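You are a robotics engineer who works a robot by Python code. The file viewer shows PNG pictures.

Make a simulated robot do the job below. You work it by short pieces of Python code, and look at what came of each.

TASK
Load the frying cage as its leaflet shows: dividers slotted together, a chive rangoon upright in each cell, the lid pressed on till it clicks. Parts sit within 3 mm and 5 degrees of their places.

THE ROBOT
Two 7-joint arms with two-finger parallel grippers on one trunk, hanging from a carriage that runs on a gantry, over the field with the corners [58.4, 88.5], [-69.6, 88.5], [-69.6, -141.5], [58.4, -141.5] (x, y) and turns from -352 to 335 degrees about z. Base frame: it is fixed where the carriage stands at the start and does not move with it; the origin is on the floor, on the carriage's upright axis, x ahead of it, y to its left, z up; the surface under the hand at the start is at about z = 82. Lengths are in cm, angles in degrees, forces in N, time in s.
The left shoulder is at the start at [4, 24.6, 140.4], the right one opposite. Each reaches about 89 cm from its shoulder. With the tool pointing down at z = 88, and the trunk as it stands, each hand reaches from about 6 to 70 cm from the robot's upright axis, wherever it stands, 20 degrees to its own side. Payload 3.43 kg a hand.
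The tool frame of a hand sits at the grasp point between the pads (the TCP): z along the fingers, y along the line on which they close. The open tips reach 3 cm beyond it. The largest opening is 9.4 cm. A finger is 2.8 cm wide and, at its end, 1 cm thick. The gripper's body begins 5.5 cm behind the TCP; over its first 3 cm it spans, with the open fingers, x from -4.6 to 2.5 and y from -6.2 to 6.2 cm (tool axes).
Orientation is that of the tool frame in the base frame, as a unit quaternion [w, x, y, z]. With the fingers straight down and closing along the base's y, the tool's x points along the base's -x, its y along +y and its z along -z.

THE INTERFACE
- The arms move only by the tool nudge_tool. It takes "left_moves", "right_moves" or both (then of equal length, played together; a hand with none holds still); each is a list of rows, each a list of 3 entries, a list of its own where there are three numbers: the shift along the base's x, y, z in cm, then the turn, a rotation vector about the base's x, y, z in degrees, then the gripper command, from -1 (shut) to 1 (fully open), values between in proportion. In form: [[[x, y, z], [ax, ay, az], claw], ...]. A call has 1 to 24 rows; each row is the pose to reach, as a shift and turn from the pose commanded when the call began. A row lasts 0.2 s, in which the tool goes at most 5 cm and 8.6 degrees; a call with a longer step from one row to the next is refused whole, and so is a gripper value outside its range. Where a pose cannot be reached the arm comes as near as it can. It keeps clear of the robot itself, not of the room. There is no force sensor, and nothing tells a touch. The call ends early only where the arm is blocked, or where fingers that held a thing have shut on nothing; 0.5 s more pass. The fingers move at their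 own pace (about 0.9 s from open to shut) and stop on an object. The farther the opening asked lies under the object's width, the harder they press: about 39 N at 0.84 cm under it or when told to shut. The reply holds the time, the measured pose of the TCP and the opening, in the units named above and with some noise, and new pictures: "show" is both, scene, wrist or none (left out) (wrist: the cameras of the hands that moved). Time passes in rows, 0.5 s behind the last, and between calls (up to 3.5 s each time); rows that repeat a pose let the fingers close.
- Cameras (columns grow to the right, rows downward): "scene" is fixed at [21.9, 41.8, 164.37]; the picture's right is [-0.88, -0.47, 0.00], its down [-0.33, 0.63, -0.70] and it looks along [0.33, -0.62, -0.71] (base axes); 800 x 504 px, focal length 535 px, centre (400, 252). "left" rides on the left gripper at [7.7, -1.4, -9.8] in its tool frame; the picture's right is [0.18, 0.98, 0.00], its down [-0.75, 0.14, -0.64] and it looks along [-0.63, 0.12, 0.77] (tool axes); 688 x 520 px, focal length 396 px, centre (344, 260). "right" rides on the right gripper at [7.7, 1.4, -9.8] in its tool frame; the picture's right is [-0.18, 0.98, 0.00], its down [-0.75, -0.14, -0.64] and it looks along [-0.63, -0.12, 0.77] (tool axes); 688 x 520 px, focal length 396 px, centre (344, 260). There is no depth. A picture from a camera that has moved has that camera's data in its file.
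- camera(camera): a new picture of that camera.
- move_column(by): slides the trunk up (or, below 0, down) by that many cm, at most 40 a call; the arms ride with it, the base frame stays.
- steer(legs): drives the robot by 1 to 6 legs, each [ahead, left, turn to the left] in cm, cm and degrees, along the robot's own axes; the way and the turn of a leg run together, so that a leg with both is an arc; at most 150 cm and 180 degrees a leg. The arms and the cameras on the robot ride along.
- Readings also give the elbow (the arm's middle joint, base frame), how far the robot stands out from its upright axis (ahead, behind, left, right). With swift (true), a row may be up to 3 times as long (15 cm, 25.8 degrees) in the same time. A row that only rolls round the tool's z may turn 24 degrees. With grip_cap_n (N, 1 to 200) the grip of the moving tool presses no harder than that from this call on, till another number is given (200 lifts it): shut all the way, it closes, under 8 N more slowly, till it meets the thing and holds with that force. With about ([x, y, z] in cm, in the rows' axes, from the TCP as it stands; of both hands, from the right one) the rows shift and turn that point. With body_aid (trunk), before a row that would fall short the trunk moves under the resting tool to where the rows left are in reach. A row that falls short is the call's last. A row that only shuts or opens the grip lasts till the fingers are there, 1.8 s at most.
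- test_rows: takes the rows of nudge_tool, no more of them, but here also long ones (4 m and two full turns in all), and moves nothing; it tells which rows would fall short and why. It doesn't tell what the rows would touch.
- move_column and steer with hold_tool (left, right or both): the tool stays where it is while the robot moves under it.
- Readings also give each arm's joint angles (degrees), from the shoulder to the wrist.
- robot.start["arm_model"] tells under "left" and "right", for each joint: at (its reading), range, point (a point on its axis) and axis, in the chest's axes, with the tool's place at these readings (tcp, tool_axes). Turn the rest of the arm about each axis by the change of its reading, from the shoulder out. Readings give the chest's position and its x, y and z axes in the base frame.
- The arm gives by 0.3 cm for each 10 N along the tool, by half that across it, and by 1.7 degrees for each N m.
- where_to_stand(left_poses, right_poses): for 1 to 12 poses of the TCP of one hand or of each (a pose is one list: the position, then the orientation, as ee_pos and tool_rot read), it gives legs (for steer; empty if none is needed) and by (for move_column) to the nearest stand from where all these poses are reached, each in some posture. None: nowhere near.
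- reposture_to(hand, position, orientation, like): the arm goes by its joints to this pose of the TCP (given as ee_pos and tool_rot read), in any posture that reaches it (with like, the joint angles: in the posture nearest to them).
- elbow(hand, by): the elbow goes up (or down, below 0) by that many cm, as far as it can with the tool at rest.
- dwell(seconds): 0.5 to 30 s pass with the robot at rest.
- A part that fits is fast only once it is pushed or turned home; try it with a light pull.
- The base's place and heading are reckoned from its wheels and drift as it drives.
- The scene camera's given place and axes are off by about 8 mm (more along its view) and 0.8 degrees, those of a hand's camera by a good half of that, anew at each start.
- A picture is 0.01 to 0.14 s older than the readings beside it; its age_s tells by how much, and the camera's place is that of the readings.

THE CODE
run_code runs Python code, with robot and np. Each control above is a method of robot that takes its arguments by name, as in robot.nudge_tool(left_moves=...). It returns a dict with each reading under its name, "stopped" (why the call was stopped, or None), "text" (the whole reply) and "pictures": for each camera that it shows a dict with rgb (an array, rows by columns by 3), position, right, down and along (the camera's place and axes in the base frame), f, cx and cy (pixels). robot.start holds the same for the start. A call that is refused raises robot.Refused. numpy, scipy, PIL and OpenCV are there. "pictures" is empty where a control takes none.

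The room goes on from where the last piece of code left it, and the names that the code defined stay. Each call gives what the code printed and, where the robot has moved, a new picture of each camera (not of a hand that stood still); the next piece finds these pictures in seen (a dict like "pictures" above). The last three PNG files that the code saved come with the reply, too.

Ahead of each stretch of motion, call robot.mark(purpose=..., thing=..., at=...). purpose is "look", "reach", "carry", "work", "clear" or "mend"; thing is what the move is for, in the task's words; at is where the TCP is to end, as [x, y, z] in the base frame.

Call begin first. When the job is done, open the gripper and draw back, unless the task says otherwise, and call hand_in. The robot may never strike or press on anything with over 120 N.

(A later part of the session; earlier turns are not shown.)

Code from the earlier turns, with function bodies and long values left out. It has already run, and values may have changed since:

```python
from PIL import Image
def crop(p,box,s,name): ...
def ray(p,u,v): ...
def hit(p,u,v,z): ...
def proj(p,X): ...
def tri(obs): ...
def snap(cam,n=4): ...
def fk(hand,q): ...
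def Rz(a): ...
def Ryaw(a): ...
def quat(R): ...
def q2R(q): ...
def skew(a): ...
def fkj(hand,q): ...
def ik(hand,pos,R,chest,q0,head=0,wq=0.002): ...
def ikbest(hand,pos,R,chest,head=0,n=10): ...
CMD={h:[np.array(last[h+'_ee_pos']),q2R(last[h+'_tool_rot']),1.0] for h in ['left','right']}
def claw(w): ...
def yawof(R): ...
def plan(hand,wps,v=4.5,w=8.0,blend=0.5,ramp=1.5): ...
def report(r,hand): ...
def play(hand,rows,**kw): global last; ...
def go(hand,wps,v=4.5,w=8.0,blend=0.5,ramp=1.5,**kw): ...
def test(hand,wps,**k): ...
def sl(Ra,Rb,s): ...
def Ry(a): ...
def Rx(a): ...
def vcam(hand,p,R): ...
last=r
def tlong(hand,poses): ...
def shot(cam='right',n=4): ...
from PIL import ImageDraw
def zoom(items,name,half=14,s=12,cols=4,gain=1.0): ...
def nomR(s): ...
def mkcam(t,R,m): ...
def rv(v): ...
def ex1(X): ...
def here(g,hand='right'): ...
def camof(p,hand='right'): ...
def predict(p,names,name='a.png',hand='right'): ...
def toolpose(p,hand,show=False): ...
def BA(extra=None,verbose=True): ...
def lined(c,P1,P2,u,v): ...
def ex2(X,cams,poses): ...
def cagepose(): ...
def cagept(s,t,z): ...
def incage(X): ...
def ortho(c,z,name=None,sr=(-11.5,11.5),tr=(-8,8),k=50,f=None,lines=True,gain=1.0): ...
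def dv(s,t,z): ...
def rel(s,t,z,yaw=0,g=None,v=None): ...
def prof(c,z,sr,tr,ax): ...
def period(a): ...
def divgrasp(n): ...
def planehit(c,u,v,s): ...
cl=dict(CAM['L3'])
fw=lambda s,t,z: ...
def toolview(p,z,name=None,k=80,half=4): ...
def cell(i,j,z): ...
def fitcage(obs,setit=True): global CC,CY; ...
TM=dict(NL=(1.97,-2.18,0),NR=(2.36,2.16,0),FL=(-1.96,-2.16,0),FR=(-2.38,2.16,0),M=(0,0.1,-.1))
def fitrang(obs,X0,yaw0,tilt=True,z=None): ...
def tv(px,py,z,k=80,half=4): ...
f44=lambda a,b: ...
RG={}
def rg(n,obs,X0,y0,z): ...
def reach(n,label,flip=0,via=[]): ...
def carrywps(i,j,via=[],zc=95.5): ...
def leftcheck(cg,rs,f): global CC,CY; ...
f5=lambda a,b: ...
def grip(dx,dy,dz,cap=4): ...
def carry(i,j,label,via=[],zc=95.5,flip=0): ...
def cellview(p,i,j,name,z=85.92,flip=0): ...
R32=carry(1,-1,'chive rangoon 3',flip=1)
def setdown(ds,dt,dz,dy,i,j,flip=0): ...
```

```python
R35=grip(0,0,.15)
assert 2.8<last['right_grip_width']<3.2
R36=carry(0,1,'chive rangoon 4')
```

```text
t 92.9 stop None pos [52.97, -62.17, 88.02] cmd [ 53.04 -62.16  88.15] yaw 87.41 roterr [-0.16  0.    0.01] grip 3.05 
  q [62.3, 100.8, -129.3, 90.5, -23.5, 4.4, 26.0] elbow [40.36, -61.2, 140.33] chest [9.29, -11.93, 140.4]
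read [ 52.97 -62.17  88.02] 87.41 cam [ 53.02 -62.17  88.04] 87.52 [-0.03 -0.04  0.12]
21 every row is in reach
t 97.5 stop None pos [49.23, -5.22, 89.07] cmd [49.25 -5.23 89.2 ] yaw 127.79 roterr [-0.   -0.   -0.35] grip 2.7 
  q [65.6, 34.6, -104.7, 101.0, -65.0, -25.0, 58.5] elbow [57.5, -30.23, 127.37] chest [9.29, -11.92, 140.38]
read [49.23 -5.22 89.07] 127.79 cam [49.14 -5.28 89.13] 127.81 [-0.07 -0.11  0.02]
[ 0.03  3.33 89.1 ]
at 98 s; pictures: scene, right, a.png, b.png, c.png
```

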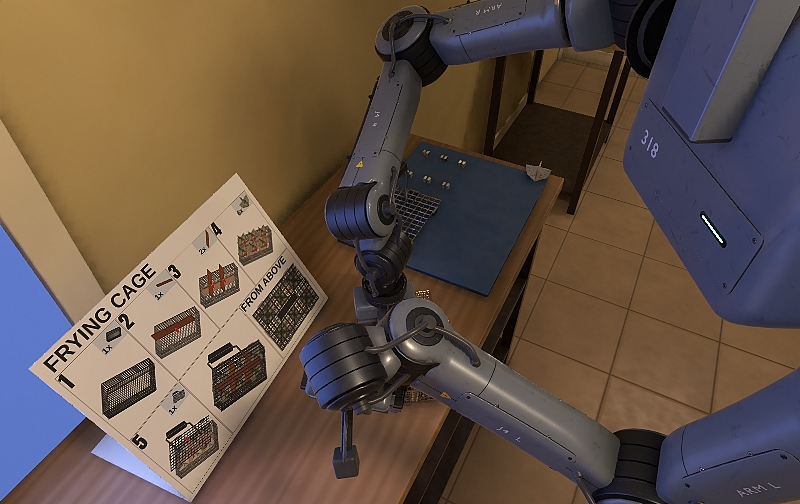

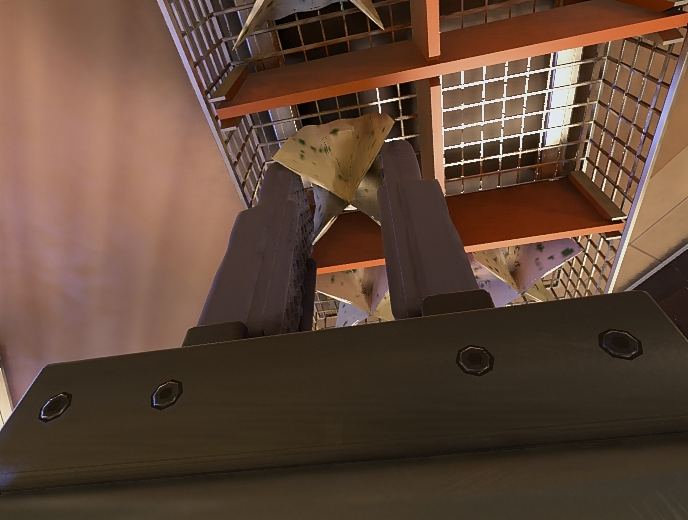

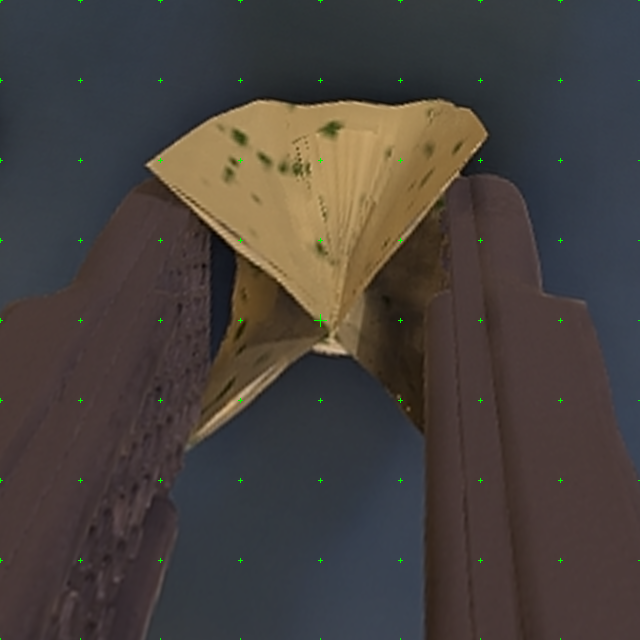

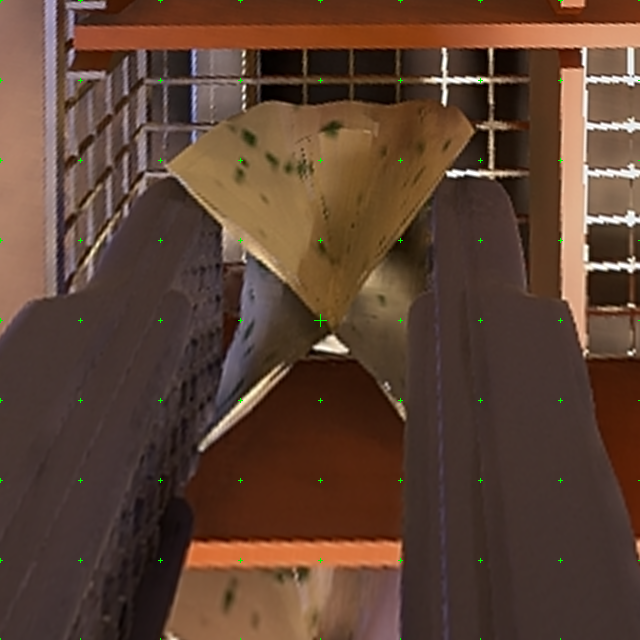

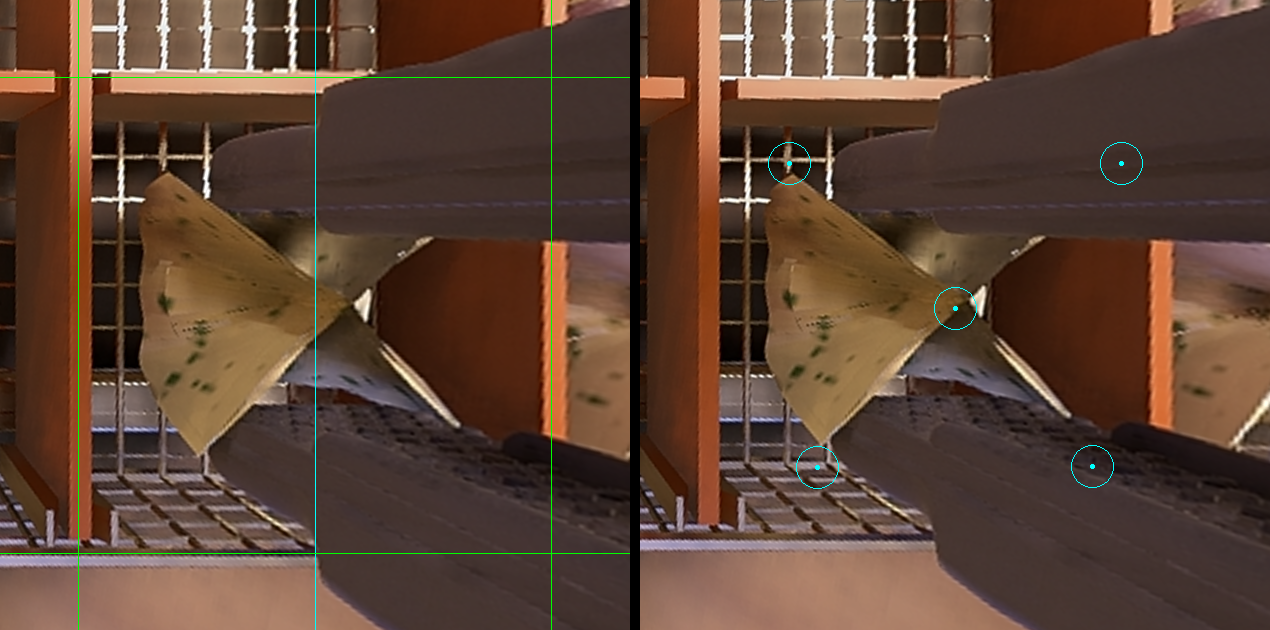

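```python
R37=setdown(-.02,.13,-1.12,0,0,1)
```

```text
t 99.0 stop None pos [49.31, -5.02, 87.98] cmd [49.37 -5.17 88.08] yaw 128.30 roterr [-0.1   0.05  0.16] grip 3.91 
  q [64.7, 33.8, -105.1, 98.9, -63.6, -25.0, 56.5] elbow [56.99, -30.03, 126.75] chest [9.28, -11.92, 140.37]
read [49.31 -5.02 87.98] 128.30 cam [49.21 -5.21 88.02] 128.35 [-0.06 -0.11  0.05]
[ 0.09  3.47 88.  ]
at 99 s; pictures: scene, right, a.png
```

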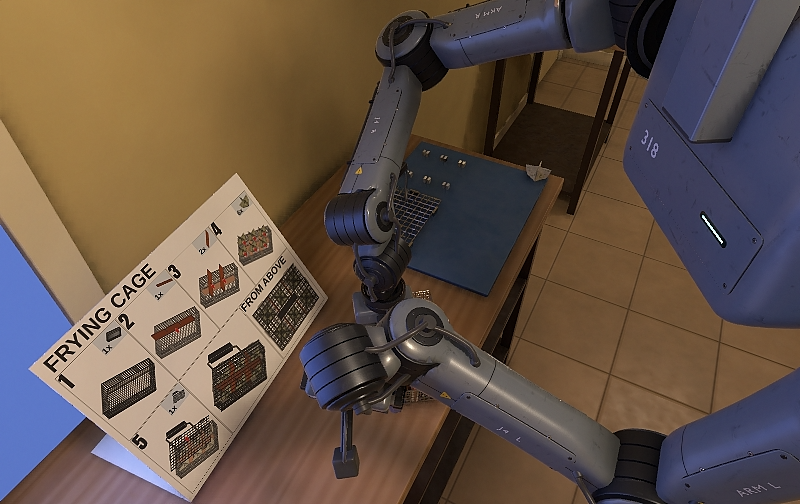

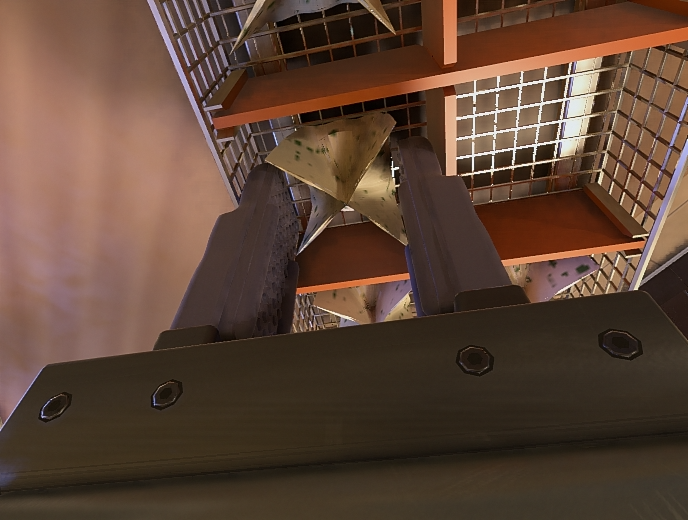

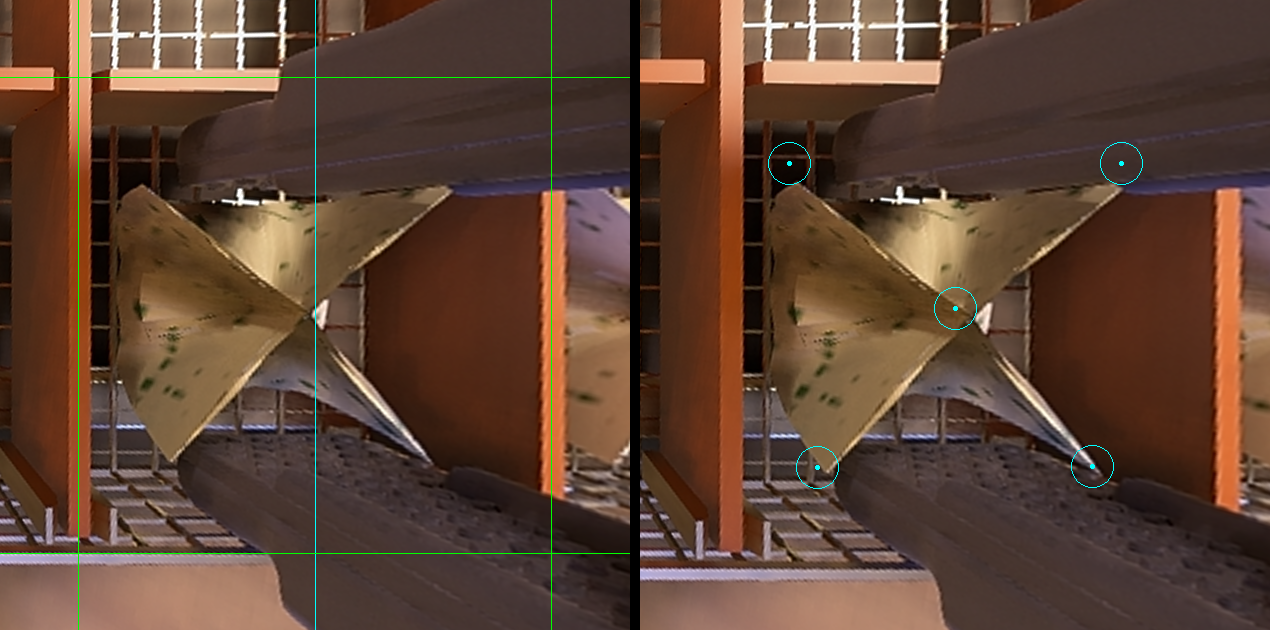

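```python
R38=shot();L22=shot('left');cellview(R38,0,1,'a.png');cellview(R38,-1,1,'c.png')
c=dict(cl);c['rgb']=L22['rgb'];crop(L22,(130,60,400,290),5,'b.png')
print(np.abs(R38['rgb'].astype(int)-R37['rgb']).mean())
```

```text
2.159695512820513
at 99 s; pictures: a.png, c.png, b.png
```

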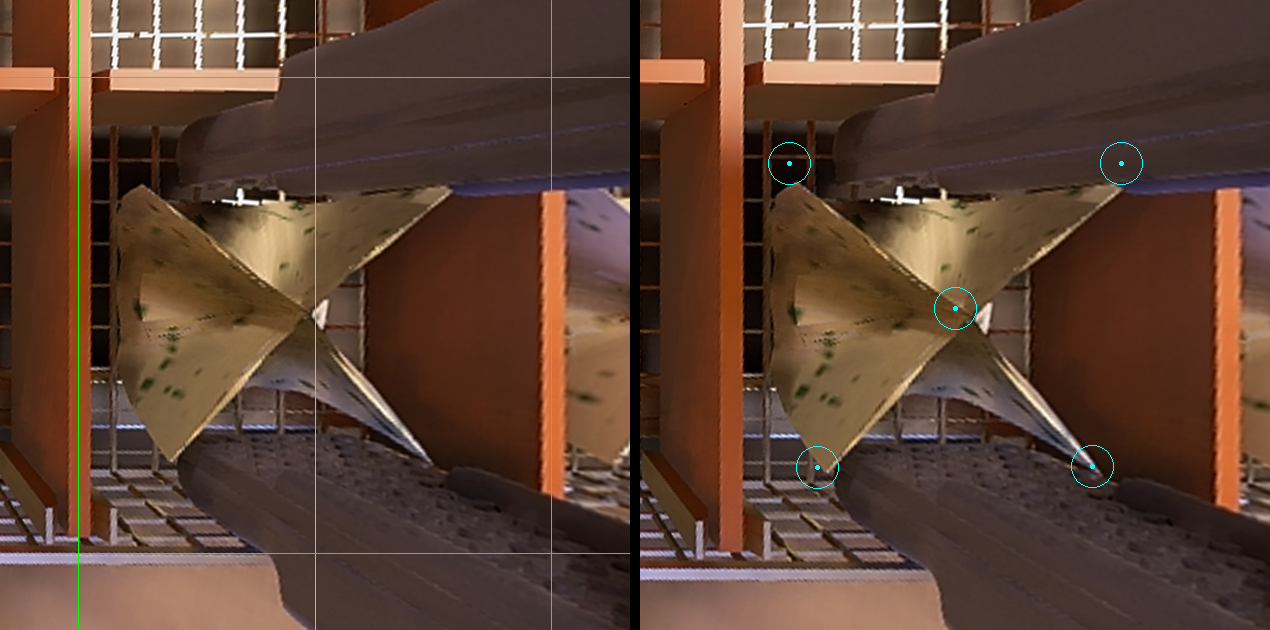

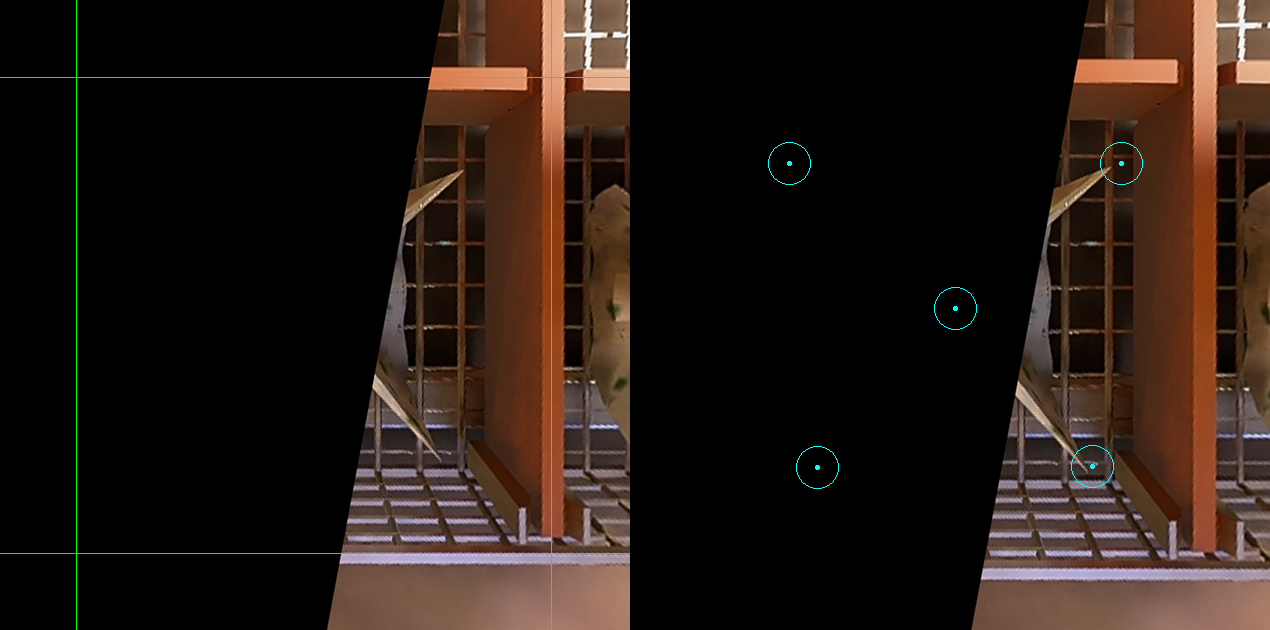

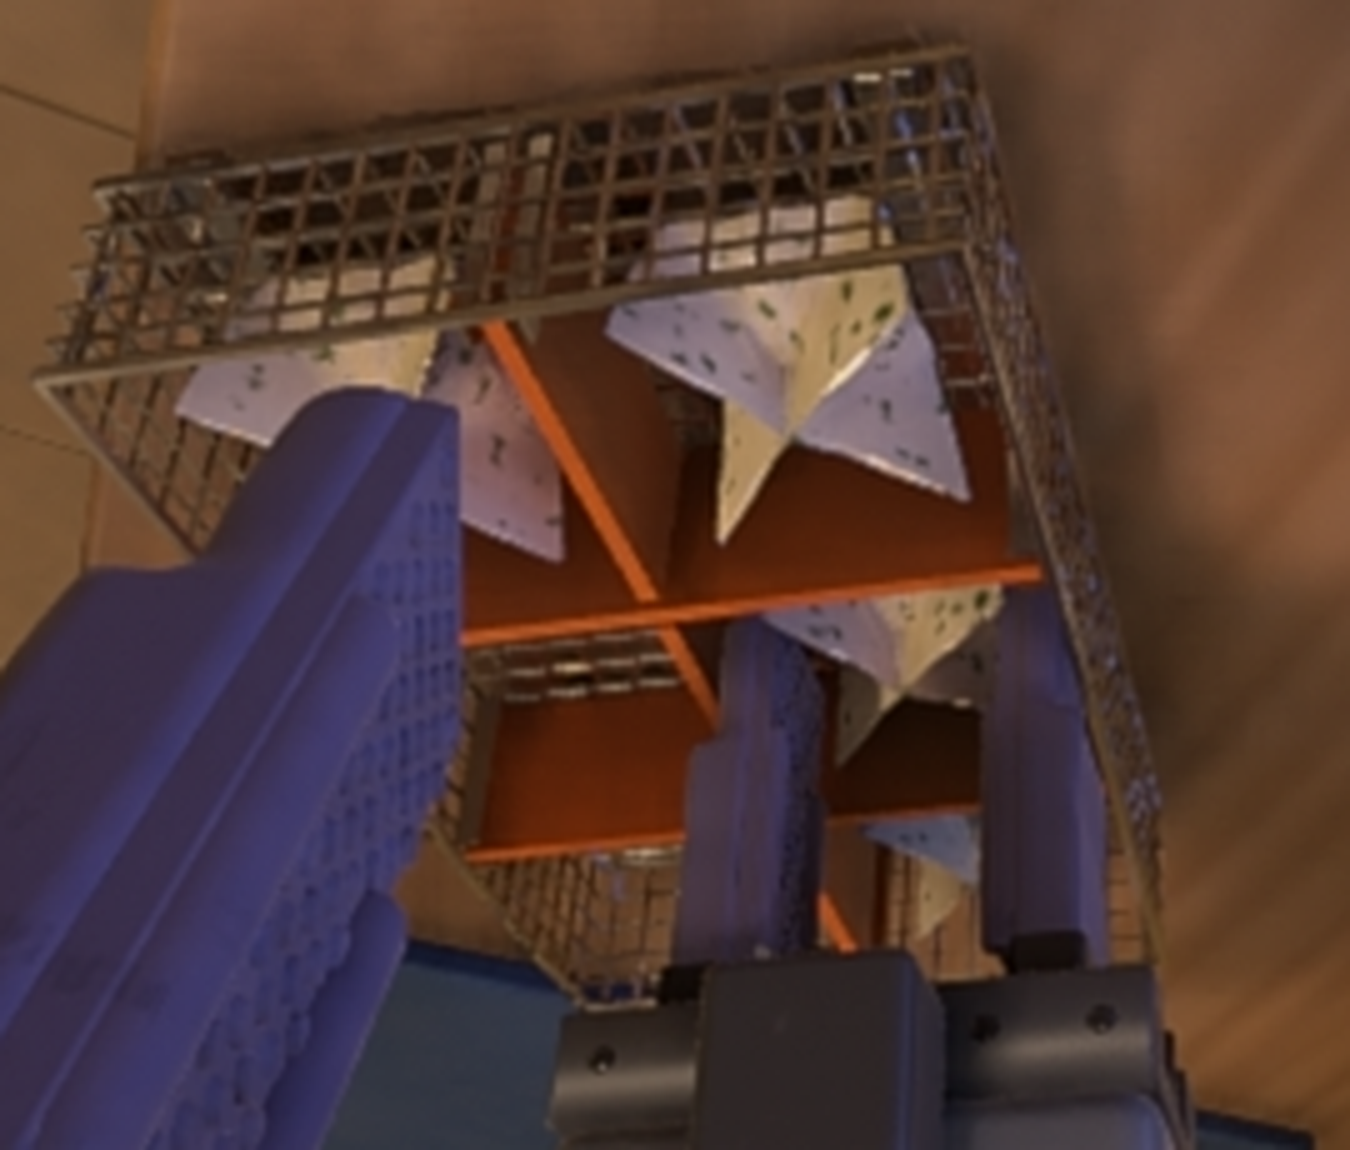

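```python
R39=reach('r3','chive rangoon 5',180);L23=shot('left');crop(L23,(130,60,400,290),5,'b.png')
```

```text
21 every row is in reach
t 103.6 stop None pos [41.28, -68.15, 87.93] cmd [ 41.31 -68.11  88.  ] yaw 51.18 roterr [ 0.15 -0.31 -0.04] grip 4.8 
  q [54.3, 105.5, -142.8, 93.3, -2.4, 5.6, 59.1] elbow [37.67, -62.24, 142.5] chest [9.29, -11.92, 140.42]
read [ 41.28 -68.15  87.93] 51.18 cam [ 41.3  -68.08  88.03] 51.21 [-0.    0.26  0.02]
top in tool z 2.077722378893128
at 104 s; pictures: scene, right, a.png, b.png
```

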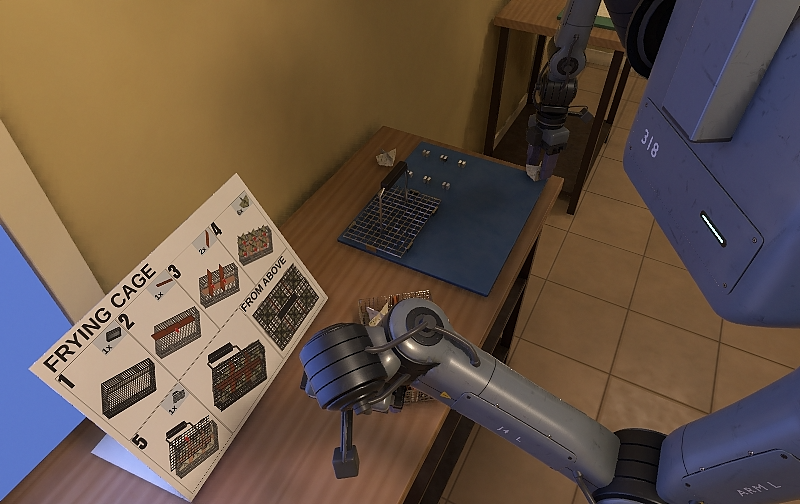

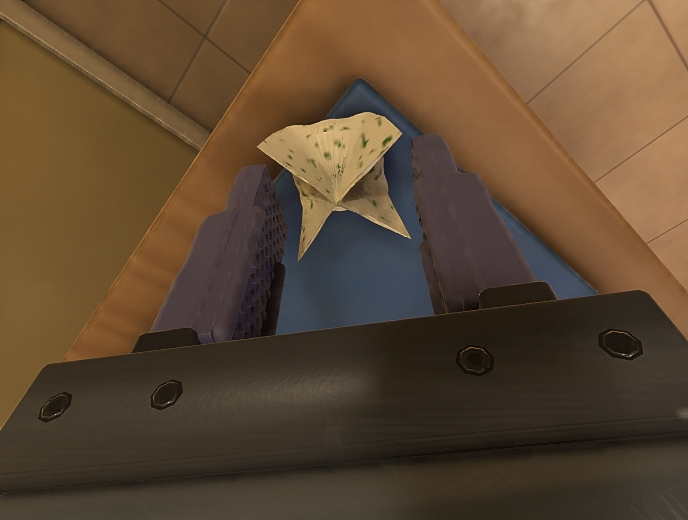

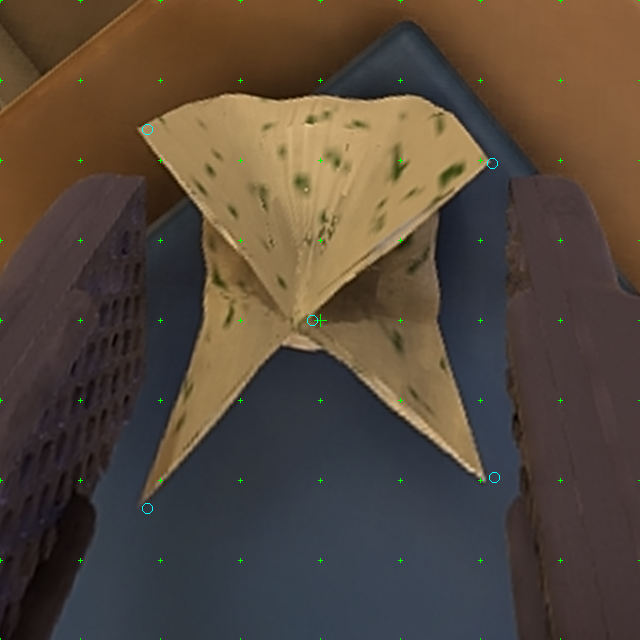

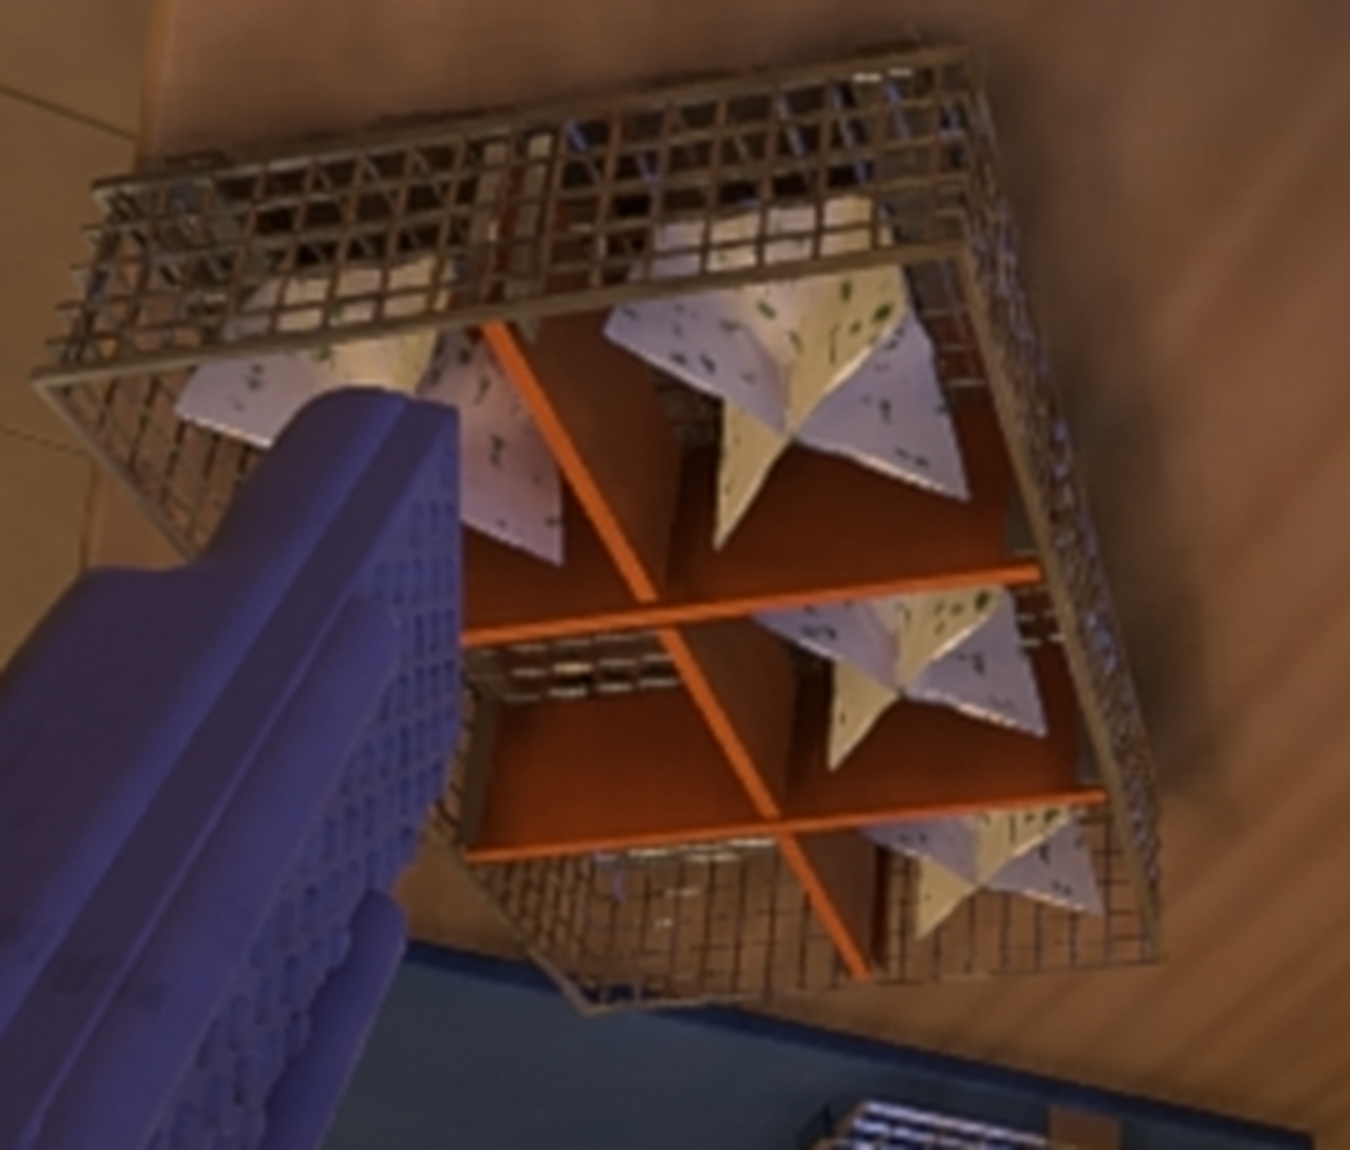

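```python
R40=grip(0,0,0)
assert 2.8<last['right_grip_width']<3.2
assert len(plan('right',carrywps(0,-1),blend=.5))<=24
R41=carry(0,-1,'chive rangoon 5',flip=1)
cellview(R41,0,1,'a.png')
```

```text
t 105.2 stop None pos [41.27, -68.17, 87.94] cmd [ 41.31 -68.11  88.  ] yaw 51.18 roterr [ 0.1  -0.21 -0.04] grip 3.04 
  q [54.4, 105.5, -142.8, 93.3, -2.4, 5.6, 59.0] elbow [37.67, -62.24, 142.5] chest [9.28, -11.92, 140.42]
read [ 41.27 -68.17  87.94] 51.18 cam [ 41.27 -68.1   88.02] 51.20 [0.01 0.12 0.01]
22 every row is in reach
t 110.0 stop None pos [44.03, -9.4, 89.14] cmd [43.92 -9.42 89.2 ] yaw 128.15 roterr [-0.26 -0.    0.01] grip 2.59 
  q [64.2, 37.9, -108.6, 111.7, -64.2, -31.2, 64.6] elbow [57.31, -32.23, 126.88] chest [9.28, -11.92, 140.39]
read [44.03 -9.4  89.14] 128.15 cam [44.02 -9.3  89.09] 128.14 [ 0.1  -0.   -0.01]
[-0.01 -3.26 89.11]
at 110 s; pictures: scene, right, b.png, c.png, a.png
```

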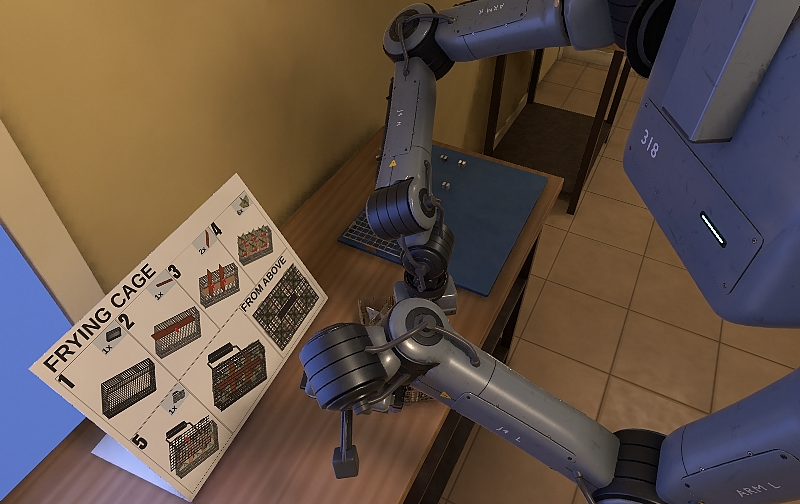

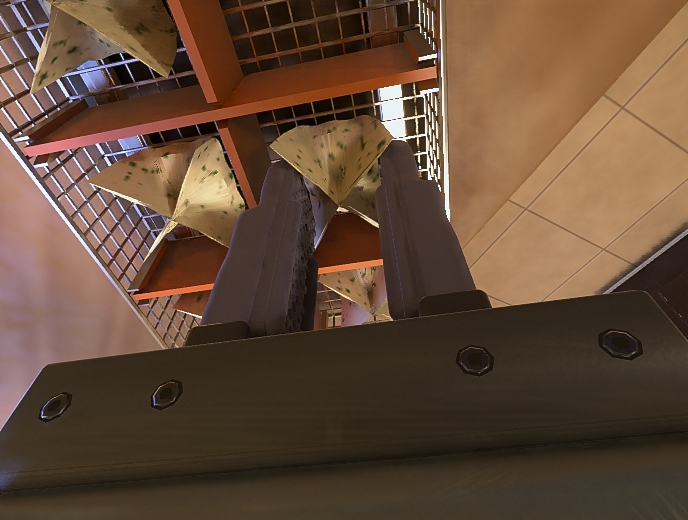

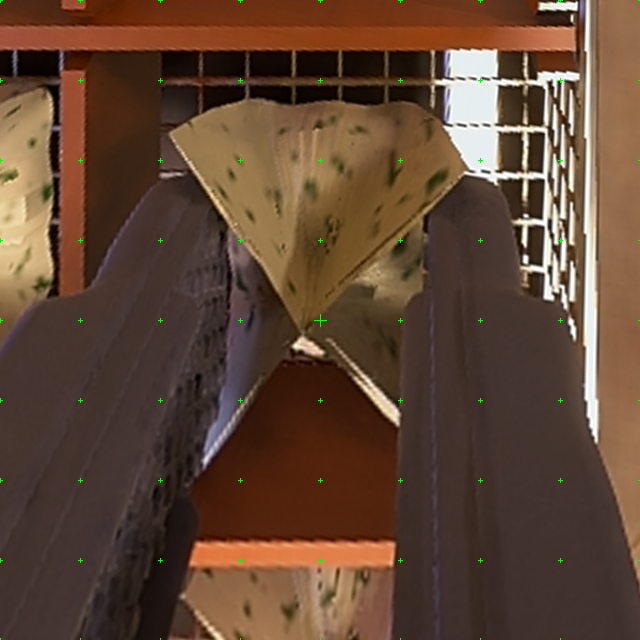

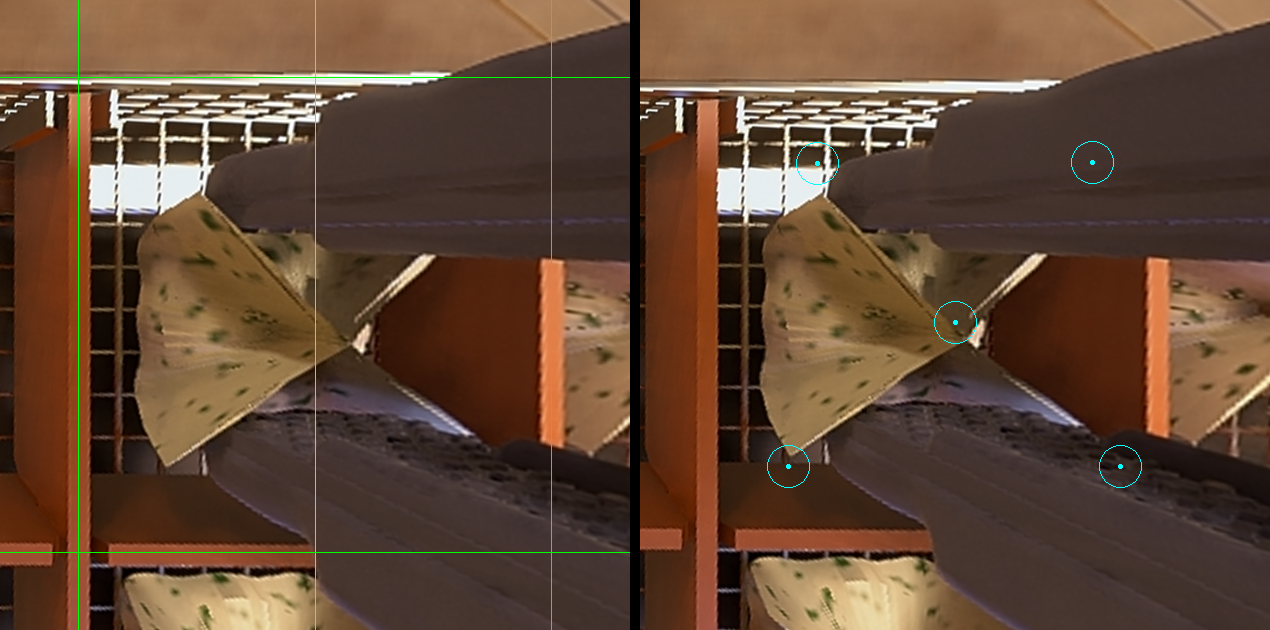

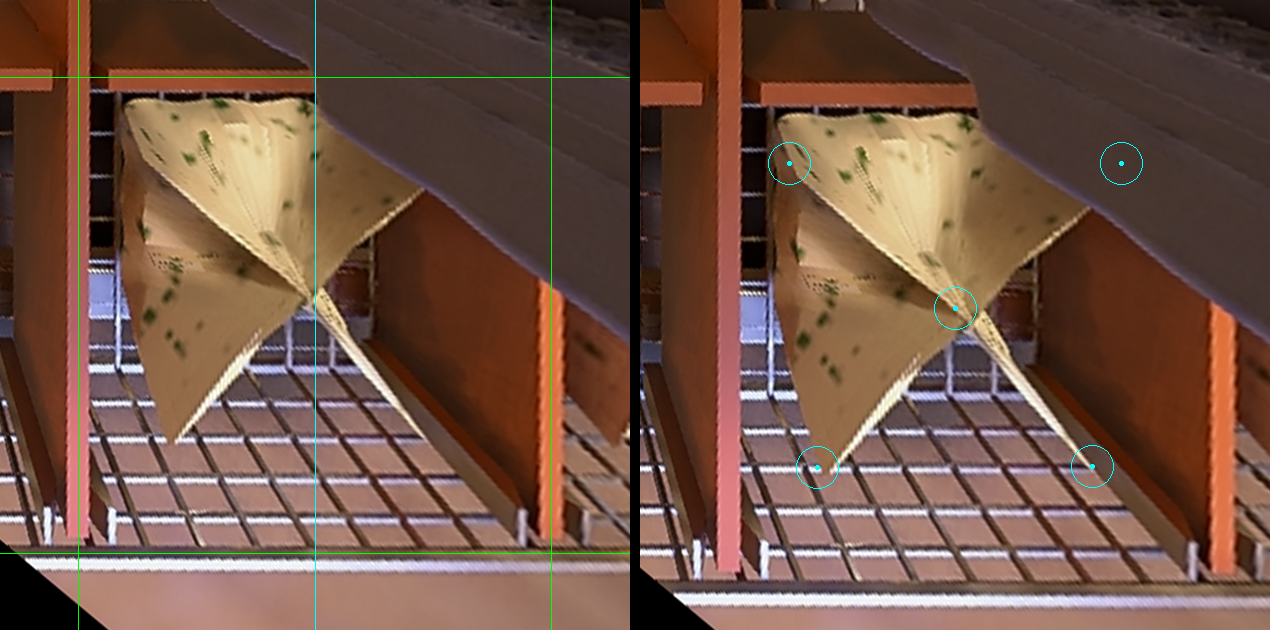

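```python
R42=setdown(-.08,-.13,-1.15,0,0,-1,1)
```

```text
t 111.4 stop None pos [44.02, -9.52, 87.95] cmd [43.86 -9.56 88.05] yaw 128.30 roterr [0.2  0.16 0.16] grip 3.9 
  q [63.0, 38.3, -109.0, 110.3, -61.9, -31.6, 62.1] elbow [56.79, -32.72, 126.44] chest [9.29, -11.93, 140.39]
read [44.02 -9.52 87.95] 128.30 cam [44.14 -9.54 87.92] 128.19 [ 0.04 -0.   -0.12]
[-0.18 -3.33 87.94]
at 111 s; pictures: scene, right, a.png
```

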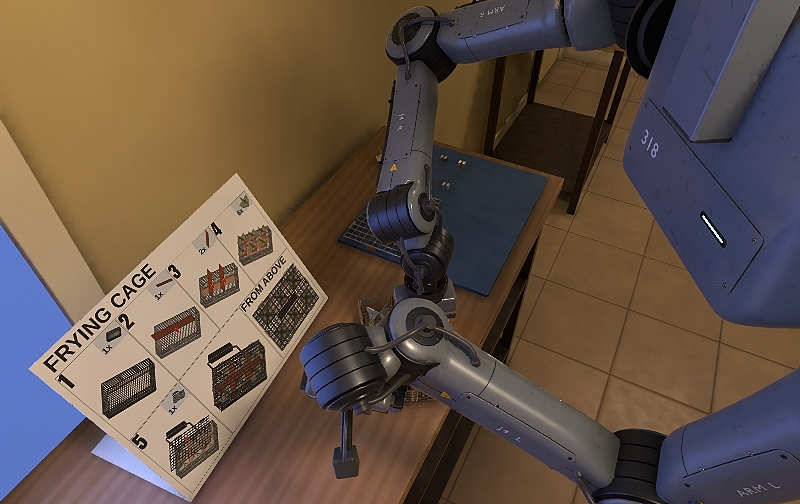

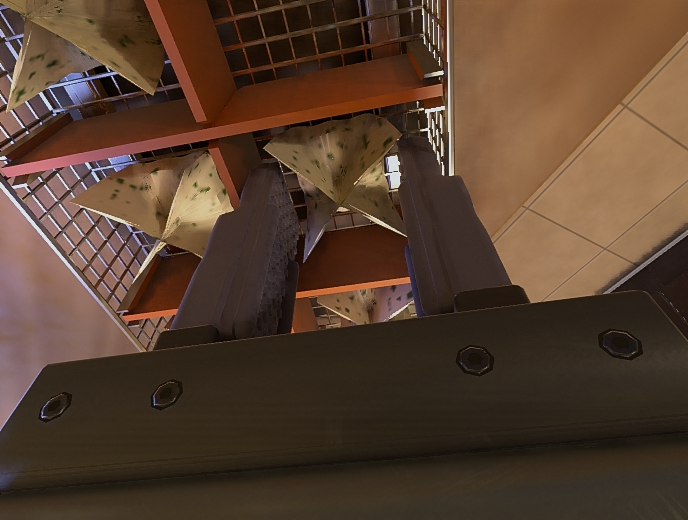

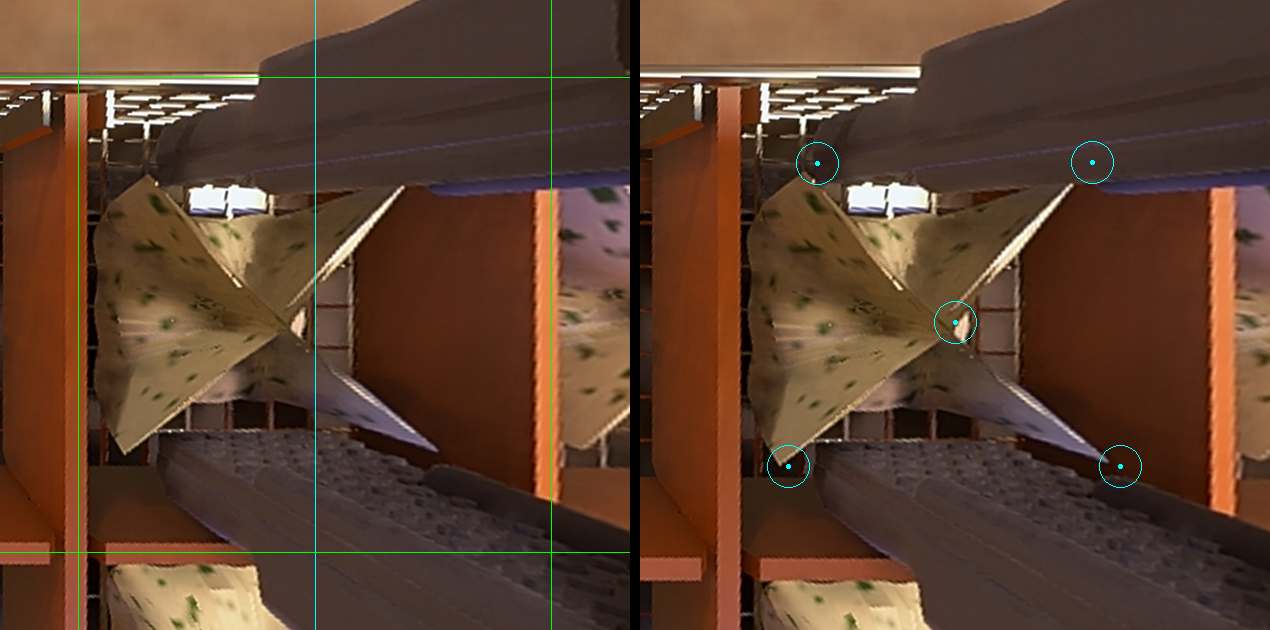

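```python
via=[((58,-29,103),Ryaw(120),None),((70,-46,103),Ryaw(113),None)]
X,y=RG['r6'];G=X+[0,0,2.1];up=CMD['right'][0].copy();up[2]=93
tx=robot.test_rows(right_moves=plan('right',[(up,None,None,2.5)]+via+[(G+[0,0,5],Ryaw(y),None),(G,None,None,2)]))['text'];print(tx)
assert 'every row' in tx
R43=reach('r6','chive rangoon 6',0,via)
```

```text
every row is in reach
21 every row is in reach
t 116.1 stop None pos [77.71, -57.03, 87.01] cmd [ 77.75 -57.07  87.02] yaw 107.98 roterr [0.23 0.12 0.1 ] grip 4.81 
  q [54.6, 60.6, -112.5, 28.3, -42.1, 33.7, 1.5] elbow [53.97, -45.82, 128.68] chest [9.28, -11.92, 140.36]
read [ 77.71 -57.03  87.01] 107.98 cam [ 77.56 -57.12  86.9 ] 108.08 [-0.16 -0.18  0.1 ]
top in tool z 2.034946978280999
at 116 s; pictures: scene, right, a.png
```

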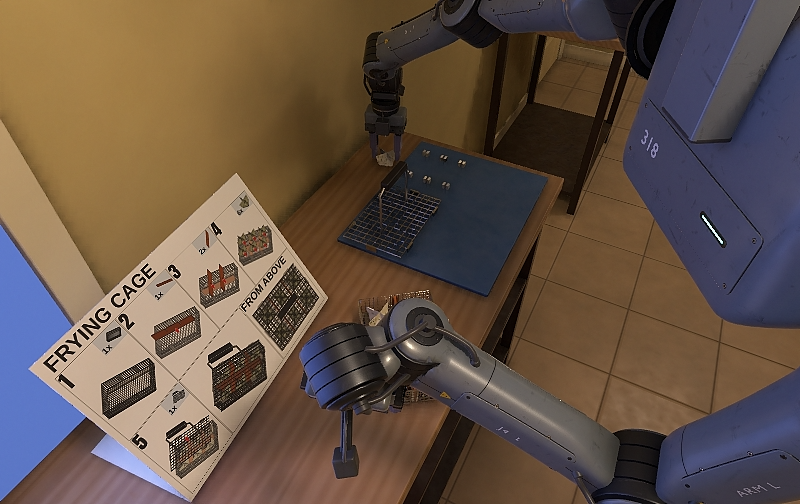

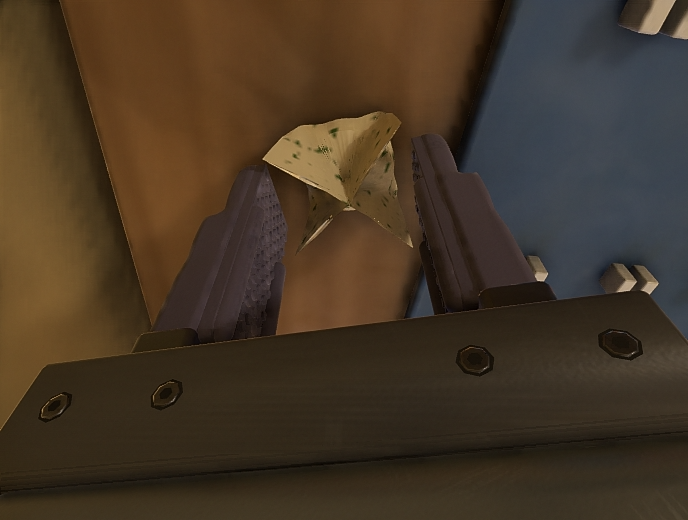

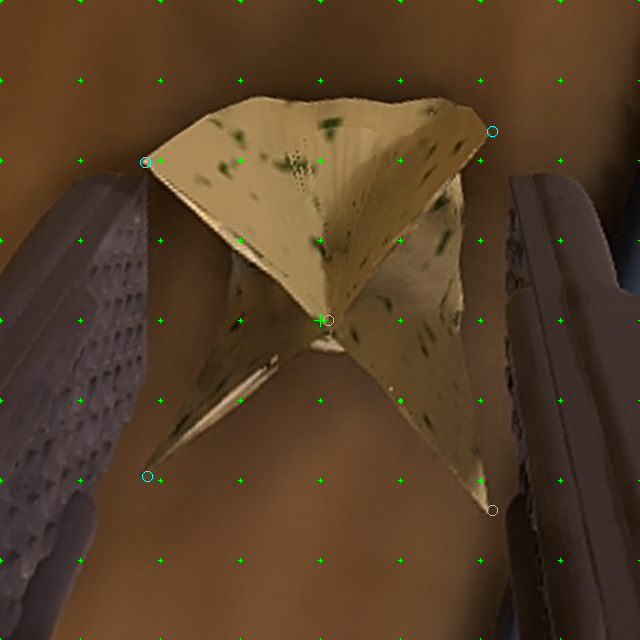

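```python
R44=grip(0,0,0)
assert 2.8<last['right_grip_width']<3.2
via=[((56.5,-49,95.5),Ryaw(116),None)]
rows=plan('right',carrywps(-1,-1,via),blend=.5);print(len(rows));assert len(rows)<=24 and 'every row' in robot.test_rows(right_moves=rows)['text']
R45=carry(-1,-1,'chive rangoon 6',via)
cellview(R45,-1,1,'a.png')
```

```text
t 117.8 stop None pos [77.75, -57.04, 87.01] cmd [ 77.75 -57.07  87.02] yaw 107.98 roterr [ 0.25 -0.04  0.1 ] grip 3.01 
  q [54.6, 60.6, -112.5, 28.1, -42.1, 33.7, 1.4] elbow [53.46, -46.28, 128.13] chest [9.29, -11.93, 140.36]
read [ 77.75 -57.04  87.01] 107.98 cam [ 77.76 -57.24  86.97] 108.05 [0.   0.04 0.08]
22
22 every row is in reach
t 122.7 stop None pos [47.98, -14.56, 89.09] cmd [ 48.09 -14.74  89.2 ] yaw 128.15 roterr [ 0.1  -0.05  0.01] grip 2.9 
  q [65.4, 49.1, -110.2, 113.3, -58.6, -29.4, 53.3] elbow [57.22, -38.49, 129.53] chest [9.29, -11.92, 140.44]
read [ 47.98 -14.56  89.09] 128.15 cam [ 48.19 -14.53  89.08] 128.26 [ 0.04 -0.01  0.11]
[-6.61 -3.28 89.08]
at 123 s; pictures: scene, right, b.png, c.png, a.png
```

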